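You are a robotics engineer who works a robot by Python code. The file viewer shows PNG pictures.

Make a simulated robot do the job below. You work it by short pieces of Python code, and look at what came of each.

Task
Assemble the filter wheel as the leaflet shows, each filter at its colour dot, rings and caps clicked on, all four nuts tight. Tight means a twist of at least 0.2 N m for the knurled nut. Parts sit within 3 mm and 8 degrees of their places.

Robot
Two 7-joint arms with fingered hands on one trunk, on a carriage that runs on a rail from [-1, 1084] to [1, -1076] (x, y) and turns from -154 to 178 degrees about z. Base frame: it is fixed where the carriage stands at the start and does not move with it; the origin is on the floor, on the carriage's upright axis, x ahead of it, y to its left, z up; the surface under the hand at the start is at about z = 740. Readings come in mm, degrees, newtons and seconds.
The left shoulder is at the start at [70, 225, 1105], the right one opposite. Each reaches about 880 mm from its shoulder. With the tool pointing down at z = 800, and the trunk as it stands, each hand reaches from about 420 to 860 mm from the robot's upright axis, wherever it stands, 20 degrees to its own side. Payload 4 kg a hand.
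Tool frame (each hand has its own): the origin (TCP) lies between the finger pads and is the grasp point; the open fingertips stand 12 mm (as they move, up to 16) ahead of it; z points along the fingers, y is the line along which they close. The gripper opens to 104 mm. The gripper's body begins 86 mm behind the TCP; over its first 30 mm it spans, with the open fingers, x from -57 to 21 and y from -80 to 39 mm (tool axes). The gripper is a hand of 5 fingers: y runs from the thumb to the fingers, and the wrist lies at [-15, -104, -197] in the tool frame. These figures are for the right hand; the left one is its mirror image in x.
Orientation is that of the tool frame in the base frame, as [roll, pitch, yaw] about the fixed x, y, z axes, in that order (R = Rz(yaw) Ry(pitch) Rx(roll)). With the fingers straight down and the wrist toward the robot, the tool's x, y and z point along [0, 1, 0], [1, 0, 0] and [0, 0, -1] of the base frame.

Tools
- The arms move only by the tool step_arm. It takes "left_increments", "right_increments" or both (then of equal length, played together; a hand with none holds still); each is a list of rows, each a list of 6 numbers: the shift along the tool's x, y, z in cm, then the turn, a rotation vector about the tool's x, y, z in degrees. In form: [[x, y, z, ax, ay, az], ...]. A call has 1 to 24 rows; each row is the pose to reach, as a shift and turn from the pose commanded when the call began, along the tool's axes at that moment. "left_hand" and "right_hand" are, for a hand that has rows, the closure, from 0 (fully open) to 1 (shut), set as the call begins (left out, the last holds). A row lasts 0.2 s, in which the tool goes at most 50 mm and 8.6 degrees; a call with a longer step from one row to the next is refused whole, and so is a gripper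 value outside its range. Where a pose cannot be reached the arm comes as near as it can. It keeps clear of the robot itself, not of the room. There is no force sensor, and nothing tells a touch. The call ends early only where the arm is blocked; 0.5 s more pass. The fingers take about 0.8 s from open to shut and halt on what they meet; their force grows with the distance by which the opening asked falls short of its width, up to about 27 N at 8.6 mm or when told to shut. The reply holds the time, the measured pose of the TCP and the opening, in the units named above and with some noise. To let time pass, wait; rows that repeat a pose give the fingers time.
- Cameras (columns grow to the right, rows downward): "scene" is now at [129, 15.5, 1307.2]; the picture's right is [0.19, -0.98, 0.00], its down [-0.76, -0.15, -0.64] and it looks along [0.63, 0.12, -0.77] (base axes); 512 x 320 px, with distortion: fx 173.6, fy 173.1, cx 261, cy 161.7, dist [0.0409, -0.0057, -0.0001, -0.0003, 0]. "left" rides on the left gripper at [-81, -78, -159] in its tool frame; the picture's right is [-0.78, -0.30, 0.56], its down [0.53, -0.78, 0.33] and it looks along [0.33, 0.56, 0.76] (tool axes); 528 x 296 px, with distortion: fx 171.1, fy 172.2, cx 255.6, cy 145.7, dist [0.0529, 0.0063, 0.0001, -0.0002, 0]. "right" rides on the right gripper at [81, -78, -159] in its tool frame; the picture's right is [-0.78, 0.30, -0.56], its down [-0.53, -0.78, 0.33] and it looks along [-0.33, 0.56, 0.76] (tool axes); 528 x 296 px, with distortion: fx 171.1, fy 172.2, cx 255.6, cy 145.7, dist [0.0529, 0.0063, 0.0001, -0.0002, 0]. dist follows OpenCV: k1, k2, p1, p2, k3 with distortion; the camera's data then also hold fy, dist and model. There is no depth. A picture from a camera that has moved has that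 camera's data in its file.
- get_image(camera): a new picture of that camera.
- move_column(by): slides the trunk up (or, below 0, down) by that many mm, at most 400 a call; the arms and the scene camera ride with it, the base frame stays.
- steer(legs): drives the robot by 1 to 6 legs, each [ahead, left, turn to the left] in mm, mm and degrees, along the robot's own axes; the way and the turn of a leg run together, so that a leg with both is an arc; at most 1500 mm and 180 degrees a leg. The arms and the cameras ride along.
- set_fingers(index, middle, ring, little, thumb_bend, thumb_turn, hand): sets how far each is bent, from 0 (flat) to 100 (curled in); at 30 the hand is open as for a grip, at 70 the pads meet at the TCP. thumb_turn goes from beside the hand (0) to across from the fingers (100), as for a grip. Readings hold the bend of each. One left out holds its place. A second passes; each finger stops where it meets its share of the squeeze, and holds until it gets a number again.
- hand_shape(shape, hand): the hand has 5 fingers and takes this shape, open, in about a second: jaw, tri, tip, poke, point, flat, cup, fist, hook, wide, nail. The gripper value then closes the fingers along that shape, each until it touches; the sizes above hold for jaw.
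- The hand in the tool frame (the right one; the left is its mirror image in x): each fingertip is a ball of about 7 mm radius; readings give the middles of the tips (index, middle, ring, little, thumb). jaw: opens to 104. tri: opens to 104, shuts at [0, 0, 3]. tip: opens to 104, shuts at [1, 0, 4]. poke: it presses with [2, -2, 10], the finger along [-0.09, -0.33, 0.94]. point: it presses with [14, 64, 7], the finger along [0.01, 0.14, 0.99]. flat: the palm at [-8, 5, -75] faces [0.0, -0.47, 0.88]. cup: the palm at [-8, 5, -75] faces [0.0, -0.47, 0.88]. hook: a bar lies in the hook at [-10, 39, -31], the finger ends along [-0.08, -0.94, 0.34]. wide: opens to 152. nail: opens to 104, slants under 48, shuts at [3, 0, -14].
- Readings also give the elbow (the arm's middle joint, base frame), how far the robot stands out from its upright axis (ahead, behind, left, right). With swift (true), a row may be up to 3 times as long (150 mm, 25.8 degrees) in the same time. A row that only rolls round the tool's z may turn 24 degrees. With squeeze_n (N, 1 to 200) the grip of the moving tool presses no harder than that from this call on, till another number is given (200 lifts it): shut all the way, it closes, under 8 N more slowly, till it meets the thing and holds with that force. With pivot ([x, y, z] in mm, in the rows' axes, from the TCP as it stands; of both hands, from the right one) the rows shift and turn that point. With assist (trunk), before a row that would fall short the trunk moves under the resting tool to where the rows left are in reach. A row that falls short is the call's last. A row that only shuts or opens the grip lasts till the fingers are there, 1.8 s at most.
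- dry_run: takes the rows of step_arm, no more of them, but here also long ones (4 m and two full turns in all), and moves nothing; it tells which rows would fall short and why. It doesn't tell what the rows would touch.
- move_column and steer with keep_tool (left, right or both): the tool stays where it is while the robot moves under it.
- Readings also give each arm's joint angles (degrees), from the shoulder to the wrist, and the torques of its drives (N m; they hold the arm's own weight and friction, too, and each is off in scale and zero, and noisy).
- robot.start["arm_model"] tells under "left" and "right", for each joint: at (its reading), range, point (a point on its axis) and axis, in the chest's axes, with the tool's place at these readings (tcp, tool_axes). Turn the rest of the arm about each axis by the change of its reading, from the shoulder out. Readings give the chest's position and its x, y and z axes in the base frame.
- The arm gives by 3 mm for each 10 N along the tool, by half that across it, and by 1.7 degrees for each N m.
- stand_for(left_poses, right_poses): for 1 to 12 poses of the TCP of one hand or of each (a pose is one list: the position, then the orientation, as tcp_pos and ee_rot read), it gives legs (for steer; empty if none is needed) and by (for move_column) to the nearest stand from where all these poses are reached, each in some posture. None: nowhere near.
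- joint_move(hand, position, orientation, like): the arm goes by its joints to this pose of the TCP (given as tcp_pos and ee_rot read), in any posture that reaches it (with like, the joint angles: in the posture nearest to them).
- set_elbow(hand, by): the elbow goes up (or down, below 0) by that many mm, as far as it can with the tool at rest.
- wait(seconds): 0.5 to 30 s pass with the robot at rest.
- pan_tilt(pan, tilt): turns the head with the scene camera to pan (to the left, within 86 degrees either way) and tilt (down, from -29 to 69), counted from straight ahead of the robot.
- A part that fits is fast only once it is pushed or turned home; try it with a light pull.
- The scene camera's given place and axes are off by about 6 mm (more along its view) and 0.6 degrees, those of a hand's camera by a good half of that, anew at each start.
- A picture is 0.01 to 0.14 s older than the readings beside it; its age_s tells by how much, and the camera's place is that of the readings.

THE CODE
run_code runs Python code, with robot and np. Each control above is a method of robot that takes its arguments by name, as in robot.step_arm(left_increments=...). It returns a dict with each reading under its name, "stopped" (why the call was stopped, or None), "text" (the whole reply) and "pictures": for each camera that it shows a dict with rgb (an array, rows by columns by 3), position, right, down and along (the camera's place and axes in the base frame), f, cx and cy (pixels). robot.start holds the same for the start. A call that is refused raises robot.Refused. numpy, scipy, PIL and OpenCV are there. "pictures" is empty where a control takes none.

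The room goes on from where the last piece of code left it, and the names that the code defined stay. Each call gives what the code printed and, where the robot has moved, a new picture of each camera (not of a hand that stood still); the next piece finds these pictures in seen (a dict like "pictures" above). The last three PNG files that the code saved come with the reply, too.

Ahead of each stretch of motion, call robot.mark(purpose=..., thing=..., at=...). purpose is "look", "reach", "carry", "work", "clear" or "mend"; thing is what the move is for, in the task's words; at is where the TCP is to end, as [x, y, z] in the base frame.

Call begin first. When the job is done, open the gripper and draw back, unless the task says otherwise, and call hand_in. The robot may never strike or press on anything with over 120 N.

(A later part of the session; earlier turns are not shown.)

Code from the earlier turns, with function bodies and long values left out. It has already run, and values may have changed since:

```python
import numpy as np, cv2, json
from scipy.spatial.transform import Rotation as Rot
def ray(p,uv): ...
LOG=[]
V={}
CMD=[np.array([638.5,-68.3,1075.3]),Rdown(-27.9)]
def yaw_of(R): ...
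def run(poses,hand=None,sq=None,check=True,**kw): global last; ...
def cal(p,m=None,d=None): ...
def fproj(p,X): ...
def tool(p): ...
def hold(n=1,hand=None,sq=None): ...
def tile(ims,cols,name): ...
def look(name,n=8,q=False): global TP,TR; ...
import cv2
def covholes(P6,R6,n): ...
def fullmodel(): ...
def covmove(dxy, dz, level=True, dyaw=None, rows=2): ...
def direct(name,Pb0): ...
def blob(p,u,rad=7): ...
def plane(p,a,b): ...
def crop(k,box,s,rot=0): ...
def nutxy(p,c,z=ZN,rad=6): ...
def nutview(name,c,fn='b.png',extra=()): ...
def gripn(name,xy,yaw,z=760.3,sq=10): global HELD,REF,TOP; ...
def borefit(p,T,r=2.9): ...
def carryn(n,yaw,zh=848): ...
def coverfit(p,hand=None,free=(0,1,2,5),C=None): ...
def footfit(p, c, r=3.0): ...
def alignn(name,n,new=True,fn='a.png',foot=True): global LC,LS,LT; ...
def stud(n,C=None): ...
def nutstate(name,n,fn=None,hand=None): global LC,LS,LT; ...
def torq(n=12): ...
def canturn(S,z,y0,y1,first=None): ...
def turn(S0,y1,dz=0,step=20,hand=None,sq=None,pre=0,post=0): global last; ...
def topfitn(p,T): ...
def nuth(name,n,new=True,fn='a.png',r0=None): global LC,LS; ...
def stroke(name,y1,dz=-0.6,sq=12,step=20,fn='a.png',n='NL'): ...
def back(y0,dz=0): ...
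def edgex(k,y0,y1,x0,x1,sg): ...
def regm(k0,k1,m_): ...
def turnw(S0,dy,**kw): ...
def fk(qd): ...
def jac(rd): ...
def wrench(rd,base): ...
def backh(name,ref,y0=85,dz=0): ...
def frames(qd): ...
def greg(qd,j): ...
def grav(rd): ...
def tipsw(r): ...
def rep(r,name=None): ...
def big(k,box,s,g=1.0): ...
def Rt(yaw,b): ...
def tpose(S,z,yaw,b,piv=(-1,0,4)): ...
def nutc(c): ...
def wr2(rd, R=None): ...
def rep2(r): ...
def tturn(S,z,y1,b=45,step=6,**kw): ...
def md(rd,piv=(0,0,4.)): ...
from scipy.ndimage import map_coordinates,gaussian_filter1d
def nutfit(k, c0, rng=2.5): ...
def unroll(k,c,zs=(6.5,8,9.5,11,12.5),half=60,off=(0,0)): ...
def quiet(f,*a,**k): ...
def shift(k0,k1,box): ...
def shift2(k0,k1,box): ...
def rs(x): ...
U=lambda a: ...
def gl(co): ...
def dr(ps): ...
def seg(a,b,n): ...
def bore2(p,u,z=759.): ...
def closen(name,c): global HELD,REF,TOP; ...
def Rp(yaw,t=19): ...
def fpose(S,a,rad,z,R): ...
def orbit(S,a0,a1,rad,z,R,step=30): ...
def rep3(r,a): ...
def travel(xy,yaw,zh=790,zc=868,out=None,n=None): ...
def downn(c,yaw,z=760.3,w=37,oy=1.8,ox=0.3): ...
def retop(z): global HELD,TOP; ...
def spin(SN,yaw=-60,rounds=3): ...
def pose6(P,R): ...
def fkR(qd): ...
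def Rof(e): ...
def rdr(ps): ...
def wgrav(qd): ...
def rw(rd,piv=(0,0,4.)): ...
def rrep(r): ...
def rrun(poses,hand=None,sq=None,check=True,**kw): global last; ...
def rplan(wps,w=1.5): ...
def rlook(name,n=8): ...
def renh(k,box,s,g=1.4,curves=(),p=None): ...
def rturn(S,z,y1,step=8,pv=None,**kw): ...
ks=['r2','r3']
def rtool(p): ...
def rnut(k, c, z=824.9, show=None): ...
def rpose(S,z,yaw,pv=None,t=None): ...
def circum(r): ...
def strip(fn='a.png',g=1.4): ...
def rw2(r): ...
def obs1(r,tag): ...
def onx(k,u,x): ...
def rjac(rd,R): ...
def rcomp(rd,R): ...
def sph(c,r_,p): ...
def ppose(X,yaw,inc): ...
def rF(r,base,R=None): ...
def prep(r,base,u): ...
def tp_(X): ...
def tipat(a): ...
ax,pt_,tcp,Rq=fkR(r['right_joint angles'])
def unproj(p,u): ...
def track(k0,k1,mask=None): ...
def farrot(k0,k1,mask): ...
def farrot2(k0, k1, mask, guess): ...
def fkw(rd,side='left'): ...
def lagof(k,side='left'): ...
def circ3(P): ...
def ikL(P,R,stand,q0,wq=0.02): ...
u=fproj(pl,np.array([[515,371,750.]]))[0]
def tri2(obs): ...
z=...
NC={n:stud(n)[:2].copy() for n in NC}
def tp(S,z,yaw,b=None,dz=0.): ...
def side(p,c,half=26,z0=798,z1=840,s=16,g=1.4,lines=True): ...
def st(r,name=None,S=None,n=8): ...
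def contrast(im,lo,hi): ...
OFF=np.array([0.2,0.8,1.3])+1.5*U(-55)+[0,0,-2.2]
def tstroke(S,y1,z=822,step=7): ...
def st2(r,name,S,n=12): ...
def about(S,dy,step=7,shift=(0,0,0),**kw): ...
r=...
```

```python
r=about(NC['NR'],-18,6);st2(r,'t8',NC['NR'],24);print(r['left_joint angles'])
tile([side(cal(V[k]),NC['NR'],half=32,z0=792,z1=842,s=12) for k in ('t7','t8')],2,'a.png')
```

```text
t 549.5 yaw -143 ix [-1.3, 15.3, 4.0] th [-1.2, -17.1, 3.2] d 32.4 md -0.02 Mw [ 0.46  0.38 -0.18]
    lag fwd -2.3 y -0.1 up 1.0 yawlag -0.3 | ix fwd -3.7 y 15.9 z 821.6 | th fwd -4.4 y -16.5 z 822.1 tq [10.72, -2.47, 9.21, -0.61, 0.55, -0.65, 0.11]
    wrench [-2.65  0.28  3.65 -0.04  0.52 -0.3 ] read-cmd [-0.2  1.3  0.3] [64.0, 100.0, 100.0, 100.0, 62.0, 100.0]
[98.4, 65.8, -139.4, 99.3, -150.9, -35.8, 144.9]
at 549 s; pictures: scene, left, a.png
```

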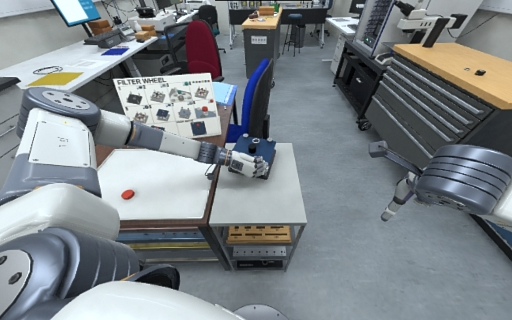

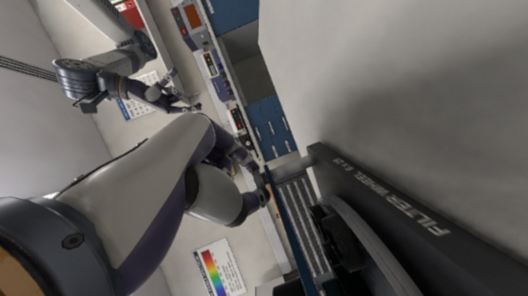

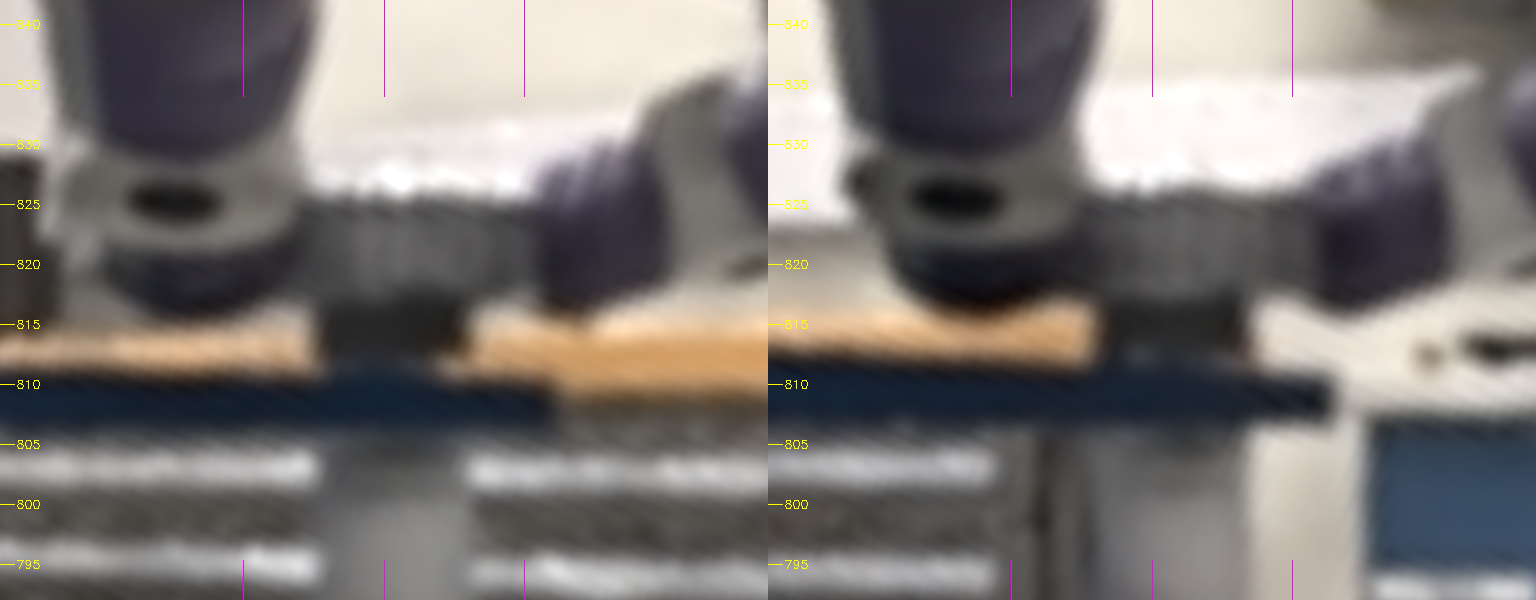

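```python
NC['NR']=np.array([601.7,-152.5]);OFF=np.zeros(3);DZ=-1.0
r=quiet(hold,1,0.66);st2(r,'t9',NC['NR'],6)
r=tstroke(NC['NR'],-52,822.3,8.3);st2(r,'t10',NC['NR'],16);print(r['left_joint angles'])
tile([side(cal(V[k]),NC['NR'],half=32,z0=792,z1=842,s=12) for k in ('t9','t10')],2,'a.png')
```

```text
t 550.8 yaw -143 ix [-0.2, 24.5, 3.5] th [0.4, -26.4, 2.7] d 50.9 md -0.05 Mw [ 0.12  0.12 -0.11]
    lag fwd 0.1 y -1.2 up 0.5 yawlag -0.1 | ix fwd -1.2 y 23.9 z 823.1 | th fwd -1.7 y -27.0 z 824.2 tq [10.72, -2.38, 8.5, 0.23, 0.4, -0.78, 0.21]
    wrench [-3.13  1.2   1.78  0.01  0.43 -0.28] read-cmd [-0.4  0.2  0.8] [56.0, 94.0, 96.0, 98.0, 56.0, 100.0]
t 554.1 yaw -52 ix [-0.2, 24.5, 3.5] th [0.4, -26.4, 2.7] d 50.9 md 0.06 Mw [-0.19  0.21 -0.05]
    lag fwd -0.3 y -1.7 up 0.1 yawlag -0.2 | ix fwd 0.5 y 22.8 z 822.0 | th fwd 0.0 y -28.1 z 823.0 tq [12.9, 0.91, 8.15, 2.39, -1.33, -0.12, 0.11]
    wrench [-0.42 -0.29  1.   -0.27  0.2  -0.05] read-cmd [0.1 0.8 0.1] [56.0, 93.0, 95.0, 96.0, 56.0, 100.0]
[61.0, 39.8, -95.0, 115.4, -9.9, -101.6, 29.3]
at 554 s; pictures: scene, left, a.png
```

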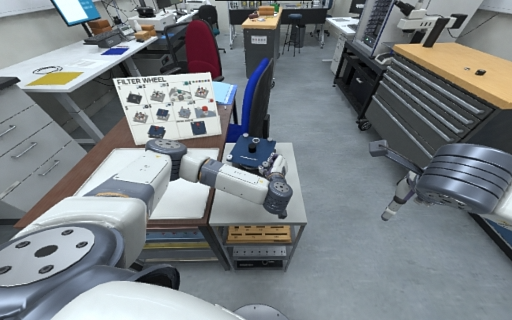

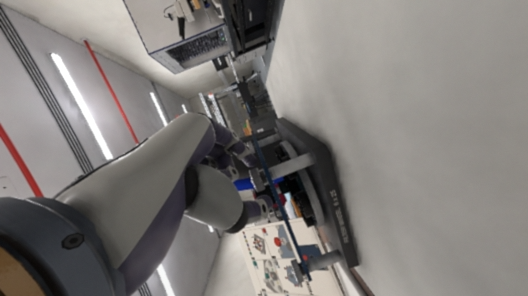

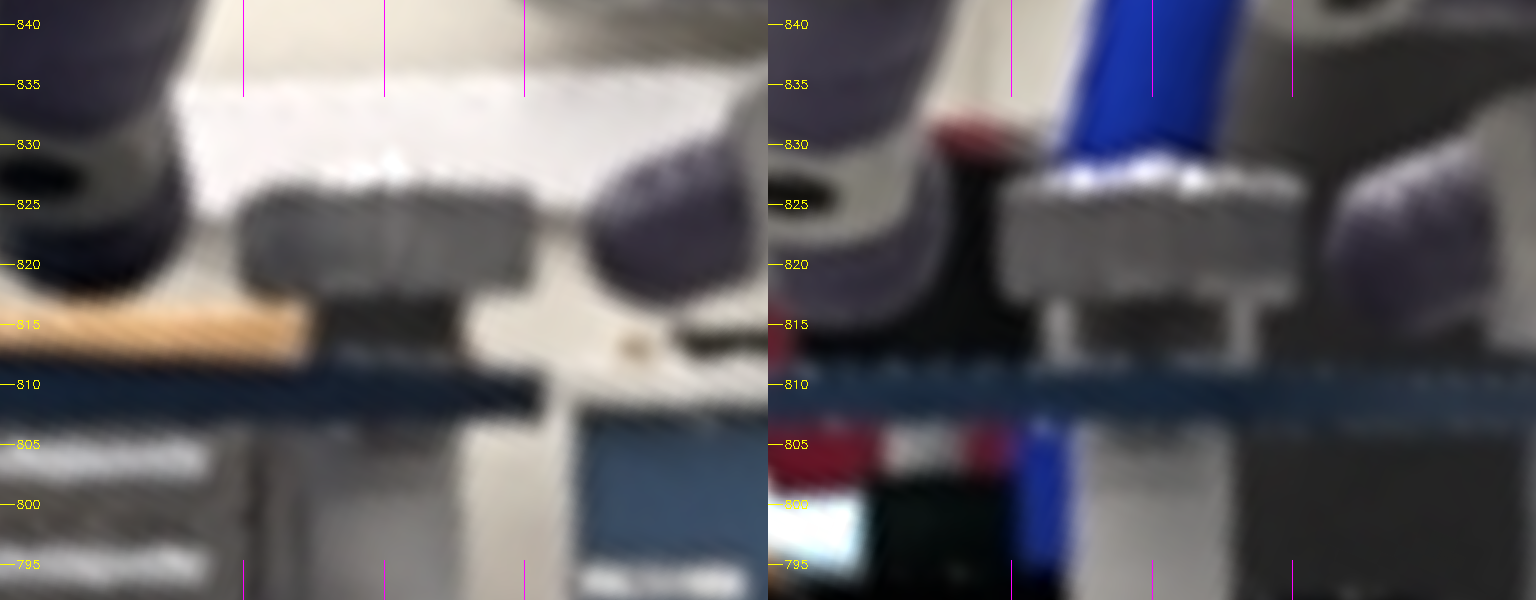

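```python
r=quiet(hold,1,1.0,200);st2(r,'t11',NC['NR'],12)
r=tstroke(NC['NR'],-87,822.3);st2(r,'t12',NC['NR'],24)
tile([side(cal(V[k]),NC['NR'],half=32,z0=792,z1=842,s=12) for k in ('t11','t12')],2,'a.png')
```

```text
t 555.7 yaw -52 ix [-0.7, 16.5, 4.9] th [0.0, -16.4, 2.8] d 33.0 md -0.02 Mw [-0.05  0.03 -0.05]
    lag fwd 0.6 y -1.5 up 0.3 yawlag -0.3 | ix fwd 2.6 y 15.0 z 821.2 | th fwd 0.9 y -17.9 z 822.7 tq [12.28, 0.97, 8.27, 2.51, -1.16, -0.17, 0.21]
    wrench [-0.95 -0.94  0.85 -0.25  0.14 -0.12] read-cmd [0.4 0.4 0.5] [63.0, 97.0, 98.0, 99.0, 62.0, 100.0]
t 557.1 yaw -87 ix [-0.7, 16.5, 4.9] th [0.0, -16.4, 2.8] d 33.0 md 0.03 Mw [-0.21  0.37 -0.17]
    lag fwd 1.0 y -2.0 up 0.9 yawlag 0.1 | ix fwd 2.9 y 14.5 z 821.9 | th fwd 1.2 y -18.4 z 823.3 tq [10.92, 2.57, 8.23, 2.13, -1.24, -0.17, 0.11]
    wrench [-0.52 -0.13  0.21 -0.16  0.33 -0.11] read-cmd [-0.8  0.9  0.8] [63.0, 100.0, 100.0, 100.0, 62.0, 100.0]
at 557 s; pictures: scene, left, a.png
```

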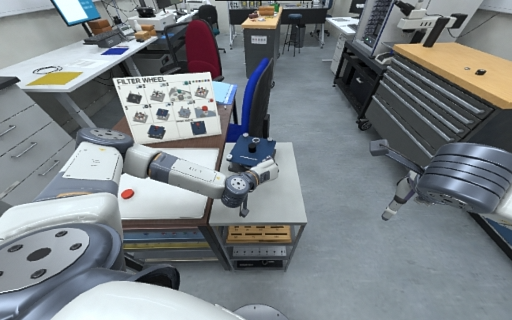

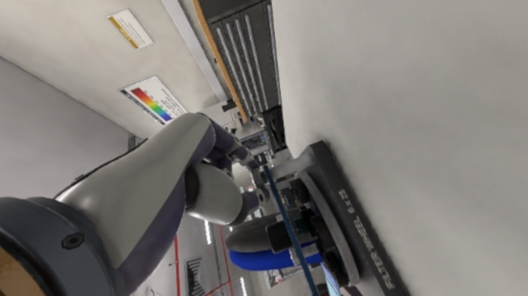

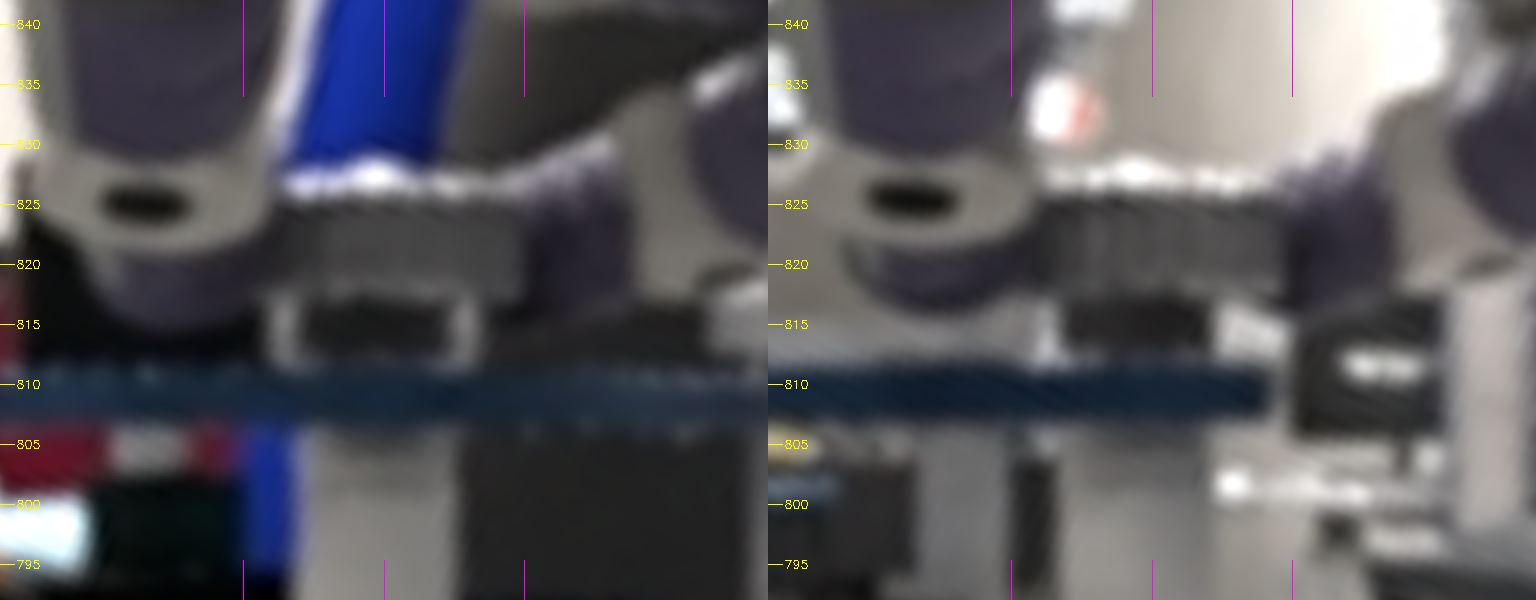

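```python
r=tstroke(NC['NR'],-122,822.1);st2(r,'t13',NC['NR'],24);print(r['left_joint angles'])
tile([side(cal(V[k]),NC['NR'],half=32,z0=792,z1=842,s=12) for k in ('t7','t13')],2,'a.png')
```

```text
t 559.4 yaw -122 ix [-0.9, 14.8, 4.0] th [-1.1, -17.4, 3.0] d 32.2 md 0.23 Mw [ 0.38 -0.46  0.53]
    lag fwd -1.1 y -0.6 up 0.4 yawlag -0.2 | ix fwd -0.0 y 14.2 z 821.3 | th fwd -1.0 y -18.0 z 821.6 tq [8.33, 7.71, 10.01, 2.61, 0.1, -0.19, 0.05]
    wrench [-0.73  6.99 12.06  0.06  0.11  0.1 ] read-cmd [0.6 1.2 0.4] [63.0, 100.0, 100.0, 100.0, 62.0, 100.0]
[25.6, 71.4, -53.6, 113.4, -43.5, 3.8, 29.0]
at 559 s; pictures: scene, left, a.png
```

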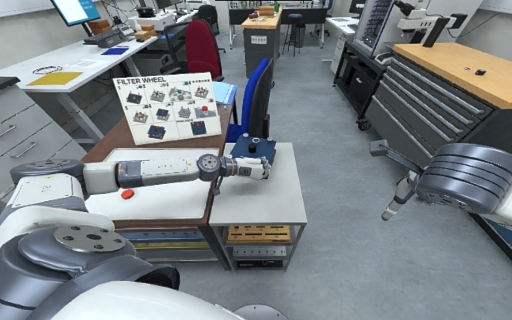

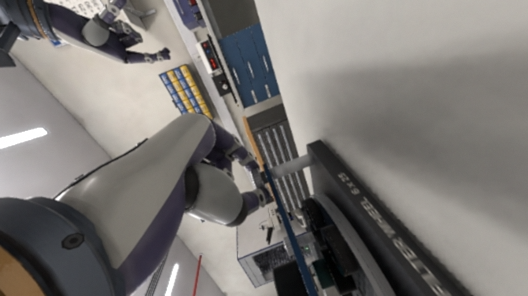

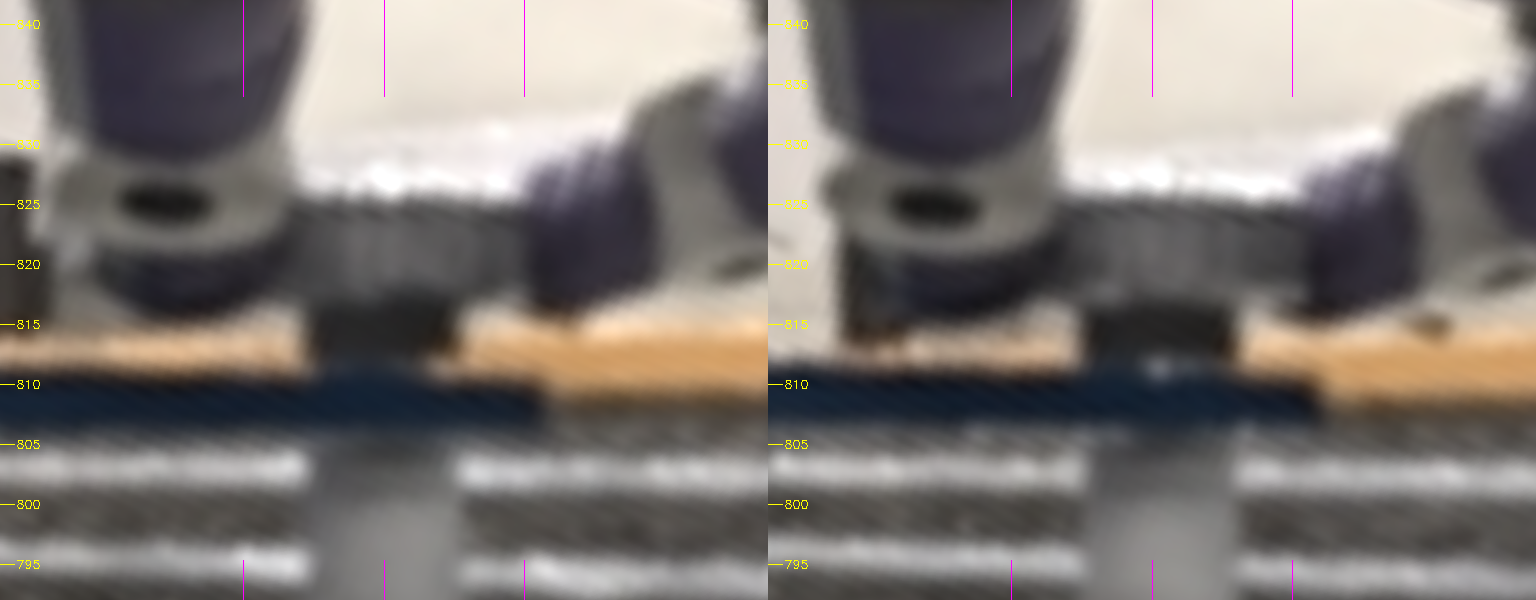

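```python
import matplotlib
matplotlib.use('Agg')
import matplotlib.pyplot as plt
p=look('t13',60,q=True)
def sidef(p,c,u,z):
    c=np.array(c[:2],float);d=c-p['position'][:2];d/=np.linalg.norm(d);rt=np.array([d[1],-d[0]]);UU,ZZ=np.meshgrid(u,z)
    X=np.c_[c[0]+UU.ravel()*rt[0],c[1]+UU.ravel()*rt[1],ZZ.ravel()];uv=fproj(p,X)
    return map_coordinates(p['rgb'].astype(float).mean(2),[uv[:,1],uv[:,0]],order=3).reshape(UU.shape)
ks=['t1','t2','t3','t4','t5','t6','t7','t8','t9','t10','t11','t12','t13']
fig,ax=plt.subplots(4,4,figsize=(16,10));u=np.arange(-15,15,0.1);z=np.arange(829,809,-0.1)
for a,k in zip(ax.ravel(),ks):
    im=sidef(cal(V[k]),NC['NR'],u,z);m=np.median(im[50:100,100:200]);a.imshow(im,cmap='gray',vmin=m-14,vmax=m+14,extent=[-15,15,809,829]);a.set_title('%s yaw %.0f'%(k,yaw_of(V[k]['cmd'][1])))
plt.tight_layout();plt.savefig('a.png',dpi=90);plt.close()
```

```text
Traceback (most recent call last):
  File "code346", line 1, in <module>
    import matplotlib
ModuleNotFoundError: No module named 'matplotlib'
at 559 s; pictures: none, as the robot has not moved
```

```python
p=look('t13',60,q=True)
def sidef(p,c,u,z):
    c=np.array(c[:2],float);d=c-p['position'][:2];d/=np.linalg.norm(d);rt=np.array([d[1],-d[0]]);UU,ZZ=np.meshgrid(u,z)
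    X=np.c_[c[0]+UU.ravel()*rt[0],c[1]+UU.ravel()*rt[1],ZZ.ravel()];uv=fproj(p,X)
    return map_coordinates(p['rgb'].astype(float).mean(2),[uv[:,1],uv[:,0]],order=3).reshape(UU.shape)
def knurl(k,S,w=10):
    u=np.arange(-16,16,0.1);z=np.arange(829,809,-0.1);im=sidef(cal(V[k]),S,u,z);m=np.median(im[50:100,110:210])
    o=np.repeat(contrast(im,m-w,m+w)[...,None],3,2).copy();cv2.putText(o,'%s %.0f'%(k,yaw_of(V[k]['cmd'][1])),(4,195),0,0.6,(255,255,0),1);return o
ks=['t1','t2','t3','t4','t5','t6','t7','t8','t9','t10','t11','t12','t13']
tile([knurl(k,NC['NR']) for k in ks],4,'a.png')
```

```text
at 559 s; pictures: a.png
```

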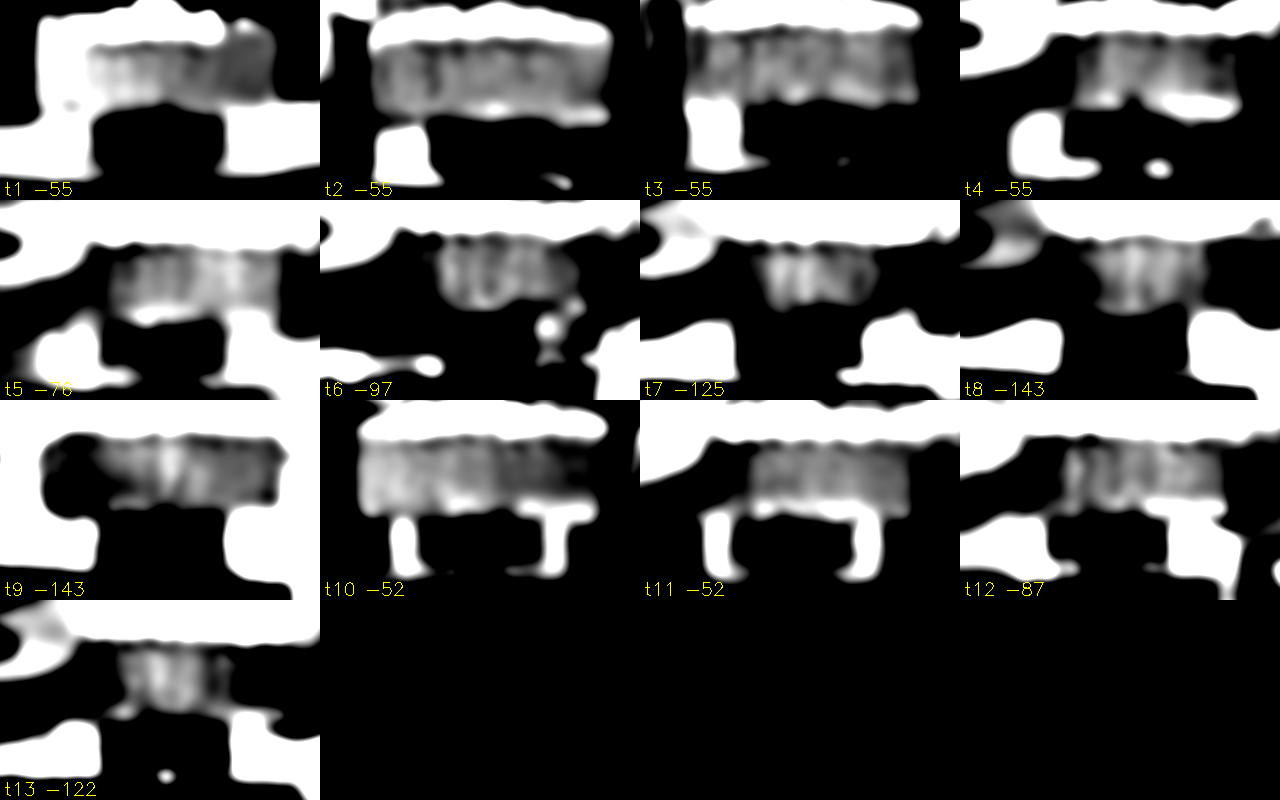

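```python
def vedge(k,S,u0,u1,z0,z1,sg):
    u=np.arange(u0,u1,0.1);z=np.arange(z0-2,z1+2,0.05);im=sidef(cal(V[k]),S,u,z).mean(1);g=gaussian_filter1d(im,6,order=1)*sg;g[:40]=-9;g[-40:]=-9;j=g.argmax()
    w=np.clip(g[j-25:j+26],0,None)**2;return (z[j-25:j+26]*w).sum()/w.sum(),g[j]*20
def ucen(k,S,z0=785,z1=802):
    u=np.arange(-14,14,0.05);z=np.arange(813,816,0.2);im=sidef(cal(V[k]),S,u,z).mean(0);g=gaussian_filter1d(im,6,order=1)
    a=u[100:220][g[100:220].argmin()];b=u[340:460][g[340:460].argmax()];return (a+b)/2,b-a
for k in ['t7','t8','t9','t13','t10','t11','t3','t4']:
    c,w=ucen(k,NC['NR'])
    top=vedge(k,NC['NR'],c-6,c+6,824,828,1);cb=vedge(k,NC['NR'],c-5,c+5,804,809,-1);ct=vedge(k,NC['NR'],c-9.5,c-7.5,809,813.5,1);hb=vedge(k,NC['NR'],c-4,c+4,815,820,1);hb2=vedge(k,NC['NR'],c-9.5,c-7.5,815,820,-1)
    print(k,'camz %.1f'%cal(V[k])['position'][2],'c %.1f w %.1f'%(c,w),'top %.2f hb %.2f hb2 %.2f ct %.2f cb %.2f'%(top[0],hb[0],hb2[0],ct[0],cb[0]),'| top-cb %.2f hb-cb %.2f hb2-ct %.2f top-ct %.2f'%(top[0]-cb[0],hb[0]-cb[0],hb2[0]-ct[0],top[0]-ct[0]))
```

```text
t7 camz 805.5 c -0.2 w 13.3 top 825.74 hb 817.42 hb2 816.48 ct 811.09 cb 806.31 | top-cb 19.43 hb-cb 11.11 hb2-ct 5.39 top-ct 14.65
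t8 camz 806.8 c 0.6 w 13.3 top 826.28 hb 817.12 hb2 816.83 ct 811.74 cb 806.51 | top-cb 19.77 hb-cb 10.60 hb2-ct 5.09 top-ct 14.54
t9 camz 807.2 c 0.2 w 13.1 top 826.49 hb 817.50 hb2 816.79 ct 811.86 cb 806.83 | top-cb 19.66 hb-cb 10.67 hb2-ct 4.93 top-ct 14.63
t13 camz 805.1 c 0.6 w 13.3 top 825.82 hb 816.90 hb2 816.76 ct 811.44 cb 806.52 | top-cb 19.30 hb-cb 10.38 hb2-ct 5.32 top-ct 14.38
t10 camz 806.2 c -0.1 w 13.0 top 826.15 hb 817.29 hb2 816.53 ct 810.90 cb 806.70 | top-cb 19.46 hb-cb 10.60 hb2-ct 5.63 top-ct 15.25
t11 camz 806.2 c -0.8 w 12.9 top 825.78 hb 817.03 hb2 818.04 ct 811.59 cb 806.27 | top-cb 19.51 hb-cb 10.76 hb2-ct 6.45 top-ct 14.19
t3 camz 806.4 c -1.5 w 9.4 top 827.00 hb 818.27 hb2 818.63 ct 811.81 cb 807.48 | top-cb 19.52 hb-cb 10.79 hb2-ct 6.83 top-ct 15.19
t4 camz 806.5 c -0.1 w 11.8 top 826.27 hb 817.73 hb2 817.58 ct 811.34 cb 806.60 | top-cb 19.67 hb-cb 11.12 hb2-ct 6.25 top-ct 14.94
at 559 s; pictures: none, as the robot has not moved
```

```python
def crop(k,box=(236,150,290,222),s=6,g=1.7):
    im=np.clip(V[k]['rgb'].astype(float)*g,0,255).astype(np.uint8)[box[1]:box[3],box[0]:box[2]];im=cv2.resize(im,None,fx=s,fy=s,interpolation=cv2.INTER_CUBIC)
    cv2.putText(im,k,(4,16),0,0.6,(255,255,0),1);return im
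tile([crop(k) for k in ['t4','t5','t6','t7','t8','t11','t12','t13']],4,'a.png')
for k in ['t4','t5','t6','t7','t8','t11','t12','t13']:
    p=cal(V[k]);a,b=tool(V[k]);ft=np.array(V[k]['read']['left_fingertips']);print(k,fproj(p,np.array([a+b@ft[0],a+b@ft[4],np.r_[NC['NR'],822]])).round(1).tolist())
```

```text
t4 [[253.2, 169.0], [260.9, 193.5], [257.9, 180.4]]
t5 [[253.5, 168.2], [262.7, 195.1], [257.3, 180.6]]
t6 [[254.0, 168.2], [262.7, 195.1], [258.1, 179.4]]
t7 [[254.0, 168.2], [262.7, 195.1], [257.8, 180.4]]
t8 [[254.0, 168.2], [262.7, 195.1], [258.3, 181.1]]
t11 [[253.8, 167.8], [261.3, 194.9], [256.6, 178.9]]
t12 [[253.8, 167.8], [261.3, 194.9], [256.9, 178.1]]
t13 [[253.9, 168.8], [262.6, 195.4], [257.1, 180.2]]
at 559 s; pictures: a.png
```

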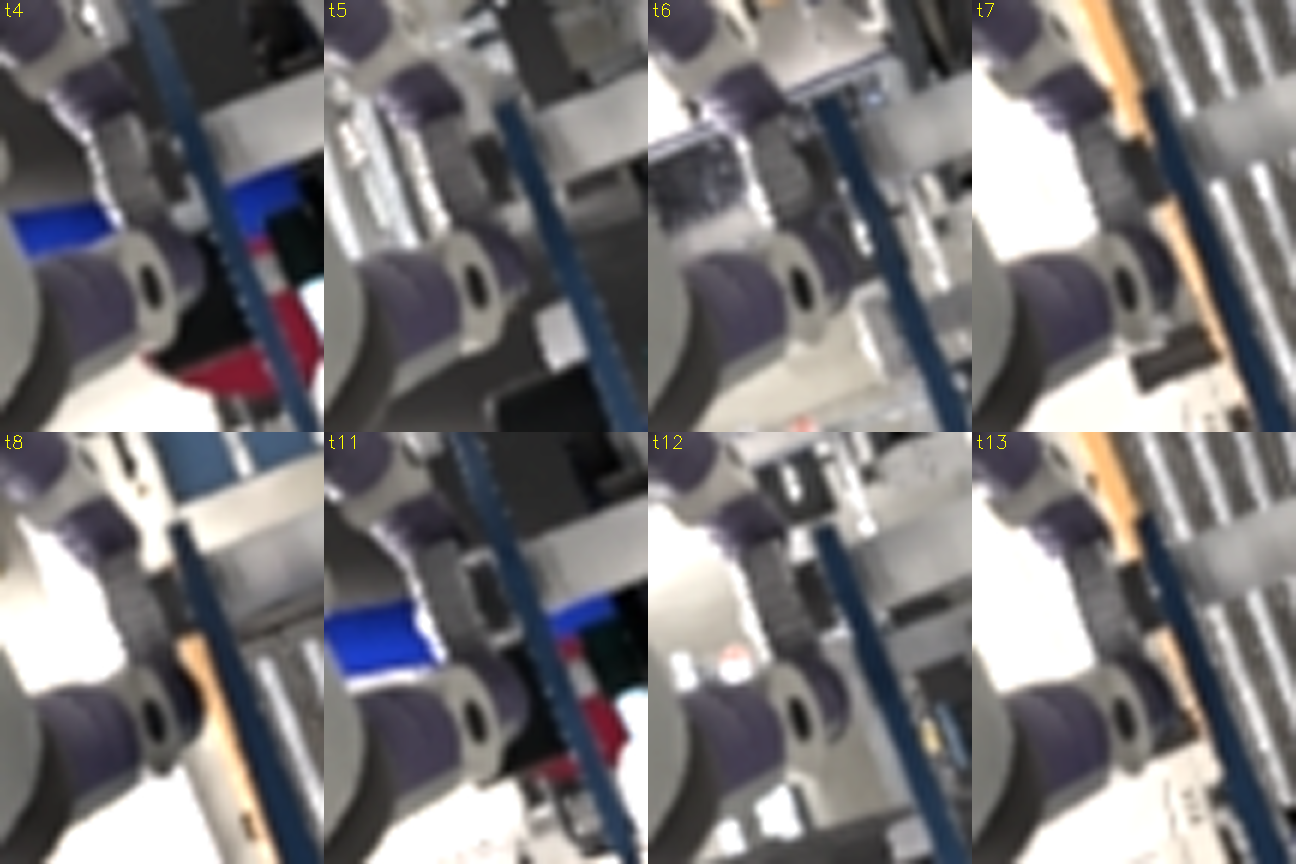

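```python
def hub(k,u0=(261.3,197.8)):
    g=V[k]['rgb'].astype(float).mean(2);c=np.array(u0,float)
    for it in range(6):
        yy,xx=np.mgrid[-5:5.01:0.25,-3:3.01:0.25];xx=xx+0.2*yy;im=map_coordinates(g,[c[1]+yy,c[0]+xx],order=3);hi=np.percentile(im,70);lo=im.min();w=np.clip((lo+0.55*(hi-lo))-im,0,None)
        c=c+[(w*xx).sum()/w.sum(),(w*yy).sum()/w.sum()]
    return c
def toolxy(k,uv,z):
    p=cal(V[k]);a,b=tool(V[k]);v=b.T@ray(p,np.array([uv]))[0];o=b.T@(p['position']-a);return o+v*(z-o[2])/v[2]
for k in ['t4','t5','t6','t7','t8','t11','t12','t13']:
    h=hub(k);print(k,h.round(2),toolxy(k,h,-22).round(2),'index shift',shift2('t4',k,(238,148,250,164)))
for k,u0 in (('n2b',(261,198)),('n2c',(261,198)),('n2c-68',(261.5,198)),('n2c-76',(263,197))):
    try:
        h=hub(k,u0);print(k,V[k]['read']['time_s'],h.round(2),toolxy(k,h,-22).round(2),V[k]['read']['left_fingertips'][4])
    except Exception as e:print(k,e)
```

```text
t4 [260.71 197.37] [-11.65 -27.12 -22.  ] index shift [-0. -0.]
t5 [260.91 197.3 ] [-11.86 -27.16 -22.  ] index shift [ 0.75 -0.3 ]
t6 [261.14 197.75] [-11.93 -27.59 -22.  ] index shift [1.08 0.13]
t7 [261.18 197.82] [-11.95 -27.67 -22.  ] index shift [1.16 0.05]
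t8 [261.28 197.85] [-12.03 -27.73 -22.  ] index shift [1.22 0.39]
t11 [260.78 197.84] [-11.57 -27.51 -22.  ] index shift [ 0.27 -0.04]
t12 [260.8  197.32] [-11.75 -27.12 -22.  ] index shift [ 1.23 -0.44]
t13 [260.88 197.56] [-11.75 -27.34 -22.  ] index shift [ 1.22 -0.18]
n2b 375.1 [265.92 198.62] [-16.01 -30.22 -22.  ] [-0.1, -25.9, 3.1]
n2c 376.6 [260.36 197.57] [-11.26 -27.13 -22.  ] [-0.5, -17.0, 3.5]
n2c-68 377.6 [260.57 196.22] [-11.87 -26.19 -22.  ] [-1.0, -16.4, 2.8]
n2c-76 378.4 [261.08 195.75] [-12.49 -26.05 -22.  ] [-3.0, -15.8, 2.9]
at 559 s; pictures: none, as the robot has not moved
```

```python
def st3(r,name,S,n=16):
    st2(r,name,S,n);h=hub(name);print('    hub',toolxy(name,h,-22)[:2].round(2),'q',r['left_joint angles'])
r=tstroke(NC['NR'],-143,822.1);st3(r,'t14',NC['NR'],30)
tile([side(cal(V[k]),NC['NR'],half=32,z0=792,z1=842,s=12) for k in ('t8','t14')],2,'a.png')
```

```text
t 560.5 yaw -143 ix [-0.9, 14.8, 4.0] th [0.3, -16.4, 3.4] d 31.2 md 0.09 Mw [ 0.02 -0.08  0.14]
    lag fwd -1.0 y -1.0 up 1.0 yawlag 0.0 | ix fwd 0.1 y 13.8 z 822.0 | th fwd -0.0 y -17.4 z 823.3 tq [9.21, 8.5, 9.43, 2.16, 0.75, 0.1, 0.13]
    wrench [-0.29  3.96 11.54 -0.33 -0.05  0.08] read-cmd [-0.4  1.2  1.5] [63.0, 100.0, 100.0, 100.0, 62.0, 100.0]
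    hub [-11.73 -27.36] q [22.6, 65.7, -41.0, 99.1, -38.5, 38.6, 16.9]
at 561 s; pictures: scene, left, a.png
```

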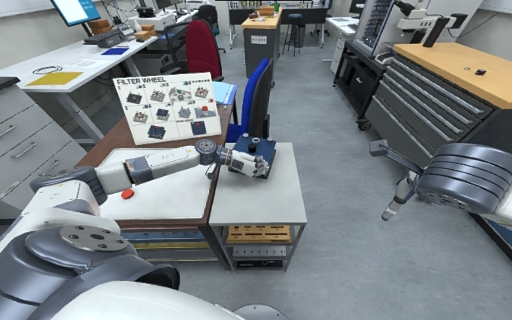

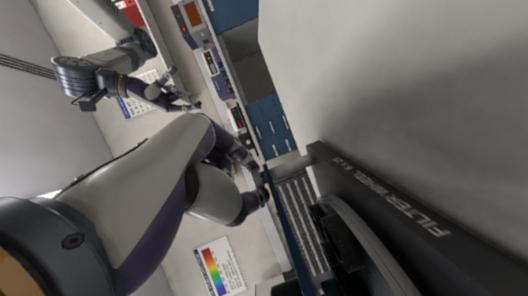

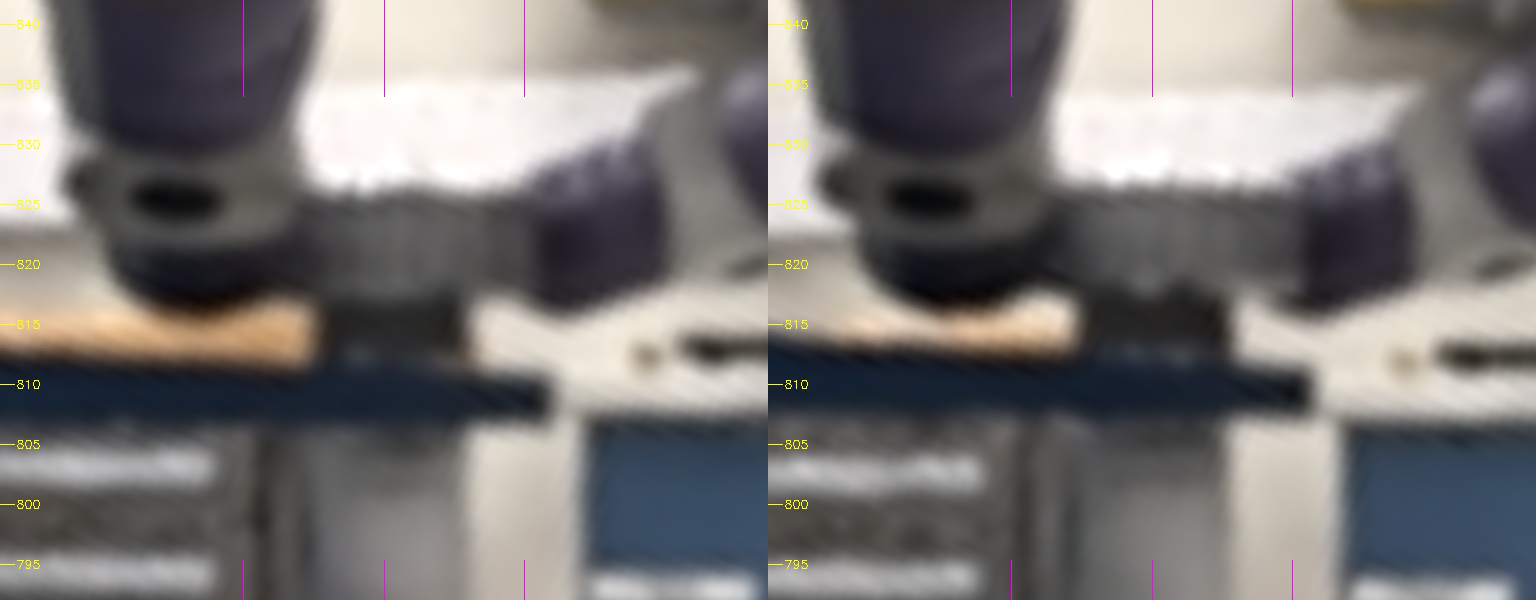

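```python
def heights(k,S):
    c,w=ucen(k,S)
    top=vedge(k,S,c-6,c+6,824,828,1);cb=vedge(k,S,c-5,c+5,804,809,-1);ct=vedge(k,S,c-9.5,c-7.5,809,813.5,1);ct2=vedge(k,S,c+7.5,c+10,809,813.5,1);hb=vedge(k,S,c-4,c+4,815,820,1);hb2=vedge(k,S,c+7.5,c+10,815,820,-1);cb2=vedge(k,S,c+7.5,c+10,804,809,-1)
    print(k,'camz %.1f'%cal(V[k])['position'][2],'c %.1f w %.1f'%(c,w),'top %.2f hb %.2f hbR %.2f ctL %.2f ctR %.2f cb %.2f cbR %.2f'%(top[0],hb[0],hb2[0],ct[0],ct2[0],cb[0],cb2[0]),'| top-ctR %.2f hbR-ctR %.2f hb-ctR %.2f top-cbR %.2f'%(top[0]-ct2[0],hb2[0]-ct2[0],hb[0]-ct2[0],top[0]-cb2[0]))
for k in ['t7','t13','t8','t9','t14']:heights(k,NC['NR'])
print([ (k,V[k]['read']['time_s']) for k in V if k.startswith('n1') or k.startswith('n2') or k.startswith('m')])
```

```text
t7 camz 805.5 c -0.2 w 13.3 top 825.74 hb 817.42 hbR 816.56 ctL 811.09 ctR 810.66 cb 806.31 cbR 804.51 | top-ctR 15.08 hbR-ctR 5.90 hb-ctR 6.76 top-cbR 21.23
t13 camz 805.1 c 0.6 w 13.3 top 825.82 hb 816.90 hbR 815.66 ctL 811.44 ctR 811.00 cb 806.52 cbR 804.39 | top-ctR 14.82 hbR-ctR 4.66 hb-ctR 5.91 top-cbR 21.43
t8 camz 806.8 c 0.6 w 13.3 top 826.28 hb 817.12 hbR 817.02 ctL 811.74 ctR 811.06 cb 806.51 cbR 806.57 | top-ctR 15.21 hbR-ctR 5.96 hb-ctR 6.05 top-cbR 19.71
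t9 camz 807.2 c 0.2 w 13.1 top 826.49 hb 817.50 hbR 817.39 ctL 811.86 ctR 811.41 cb 806.83 cbR 806.90 | top-ctR 15.08 hbR-ctR 5.97 hb-ctR 6.09 top-cbR 19.59
t14 camz 805.6 c 0.2 w 13.4 top 826.67 hb 817.82 hbR 816.40 ctL 812.84 ctR 811.72 cb 807.27 cbR 807.20 | top-ctR 14.95 hbR-ctR 4.69 hb-ctR 6.10 top-cbR 19.47
[('n1', 308.4), ('n1a', 309.5), ('n1b', 311.0), ('n1c', 313.4), ('n1d', 314.2), ('n1e', 315.2), ('n1f0', 316.0), ('n1f1', 316.8), ('n1f2', 317.4), ('n1g', 318.0), ('n1h', 319.6), ('n1i', 320.9), ('n1j', 322.4), ('n1k', 323.0), ('n1l', 325.9), ('n1m', 330.1), ('n1n', 333.8), ('n1o', 337.5), ('n1p', 341.2), ('n1q', 345.3), ('n1r', 346.7), ('n1s', 350.6), ('n1t', 354.5), ('n1u', 355.9), ('n1v', 360.1), ('n1w', 361.3), ('n1x', 363.2), ('n1y', 364.4), ('n1y2', 364.4), ('n1z', 366.3), ('n1za', 368.0), ('n1zb', 368.0), ('n1zc', 369.3), ('n2a', 373.3), ('n2b', 375.1), ('n2c', 376.6), ('n2c-68', 377.6), ('n2c-76', 378.4), ('n2d5', 378.9), ('n2d9', 379.3), ('n2d13', 380.0), ('n2e', 380.6), ('n2f', 381.5), ('n2g', 382.9), ('n2h', 384.0), ('n2i', 386.0), ('m2', 391.9), ('m2a', 393.1), ('m2b', 394.5), ('m2c', 398.1), ('m2d', 399.6), ('m2e', 400.9), ('m2f', 403.3), ('m2g', 407.5), ('m2h', 411.9), ('m2i', 417.4), ('m3', 422.6), ('m3a', 424.2), ('m3b', 426.0), ('m3c', 430.0), ('m3d', 431.5), ('m3e', 432.7), ('m3f', 434.8), ('m3g', 438.6), ('m3h', 442.9), ('m3i', 448.7), ('m4', 454.5), ('m4a', 458.3), ('m4b', 460.3), ('m4c', 461.8), ('m4d', 464.0), ('m4e', 468.1), ('m4f', 469.6), ('m4g', 470.9), ('m4h', 473.3), ('m4i', 476.9), ('m4j', 481.5), ('m4k', 486.8)]
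at 561 s; pictures: none, as the robot has not moved
```

```python
tile([side(cal(V[k]),NC[n],half=20,z0=800,z1=832,s=10,g=1.2,lines=False) for n in ('NR','NL','FR') for k in ('t1','t3','t10','t11')],4,'a.png')
for k in ('t3','t4','t10','t11'):
    S=NC['NL'];c=0
    top=vedge(k,S,-6,6,823,828,1);ct=vedge(k,S,-12,-9,808,814,1);cb=vedge(k,S,-12,-9,803,809,-1);hb=vedge(k,S,-11,-9,814,820,-1)
    print(k,'NL top %.2f hb %.2f ct %.2f cb %.2f top-ct %.2f top-cb %.2f'%(top[0],hb[0],ct[0],cb[0],top[0]-ct[0],top[0]-cb[0]))
```

```text
t3 NL top 825.37 hb 817.25 ct 811.55 cb 807.51 top-ct 13.82 top-cb 17.86
t4 NL top 824.57 hb 816.98 ct 810.66 cb 806.98 top-ct 13.91 top-cb 17.59
t10 NL top 824.56 hb 816.94 ct 810.53 cb 806.81 top-ct 14.02 top-cb 17.75
t11 NL top 824.37 hb 816.56 ct 810.42 cb 806.50 top-ct 13.95 top-cb 17.87
at 561 s; pictures: a.png
```

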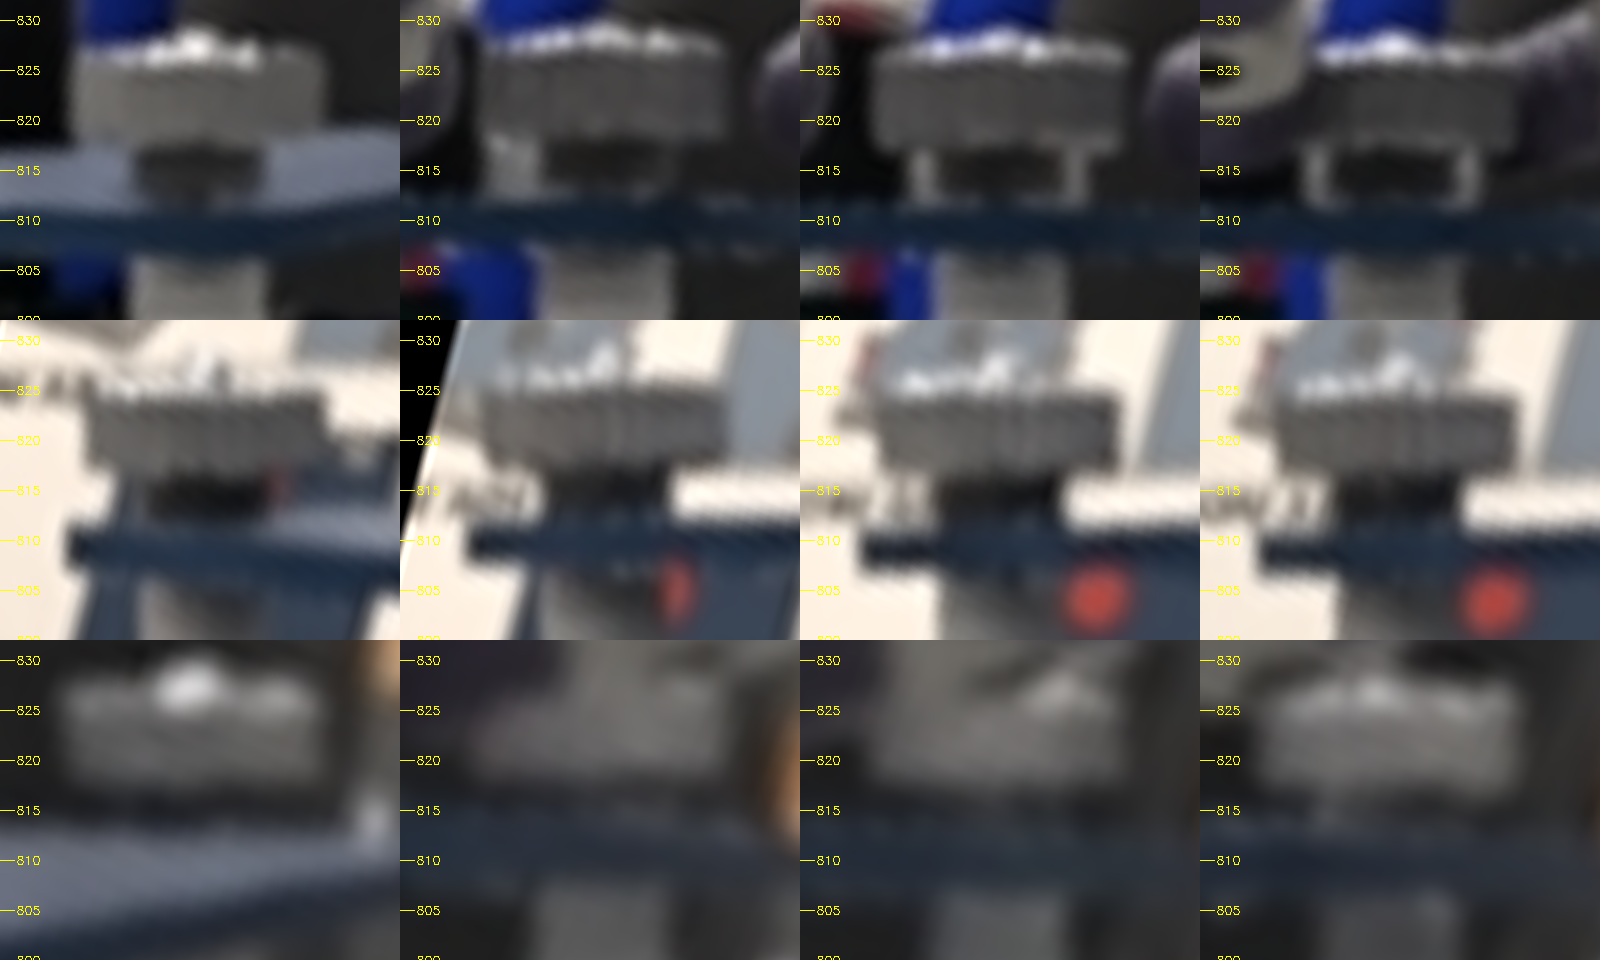

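```python
r=tstroke(NC['NR'],-143,822.1) if False else None
r=quiet(hold,1,0.66)
r=tstroke(NC['NR'],-52,822.1,8.3)
r=quiet(hold,1,1.0,200);st3(r,'t15',NC['NR'],12)
r=tstroke(NC['NR'],-92,822.0,8);st3(r,'t16',NC['NR'],24)
tile([side(cal(V[k]),NC['NR'],half=32,z0=792,z1=842,s=12) for k in ('t15','t16')],2,'a.png')
```

```text
t 566.2 yaw -52 ix [-0.9, 14.6, 3.7] th [-0.1, -17.0, 2.4] d 31.6 md 0.02 Mw [ 0.14 -0.03  0.05]
    lag fwd 0.7 y 0.4 up -0.1 yawlag -0.3 | ix fwd 1.5 y 15.0 z 821.0 | th fwd 0.6 y -16.6 z 822.1 tq [11.08, 1.86, 7.77, 3.41, -1.01, -0.02, 0.17]
    wrench [-1.25 -1.51  0.93 -0.2   0.15 -0.07] read-cmd [-0.2  0.3 -0.1] [63.0, 97.0, 99.0, 100.0, 62.0, 100.0]
    hub [-11.72 -27.6 ] q [43.8, 38.6, -75.1, 115.1, -20.7, -97.7, 16.0]
t 567.8 yaw -92 ix [-0.9, 14.6, 3.7] th [-0.1, -17.0, 2.4] d 31.6 md -0.02 Mw [-0.17  0.37 -0.22]
    lag fwd 0.7 y -1.8 up -0.5 yawlag -0.2 | ix fwd 1.5 y 12.8 z 820.5 | th fwd 0.5 y -18.8 z 821.7 tq [8.86, 5.55, 8.83, 3.31, -0.99, 0.09, 0.15]
    wrench [-0.47 -0.22 -1.23 -0.02  0.31 -0.14] read-cmd [-0.6  0.6 -0.5] [63.0, 100.0, 100.0, 100.0, 62.0, 100.0]
    hub [-11.96 -27.37] q [43.2, 64.5, -78.8, 124.0, -24.1, -46.7, 17.4]
at 568 s; pictures: scene, left, a.png
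```

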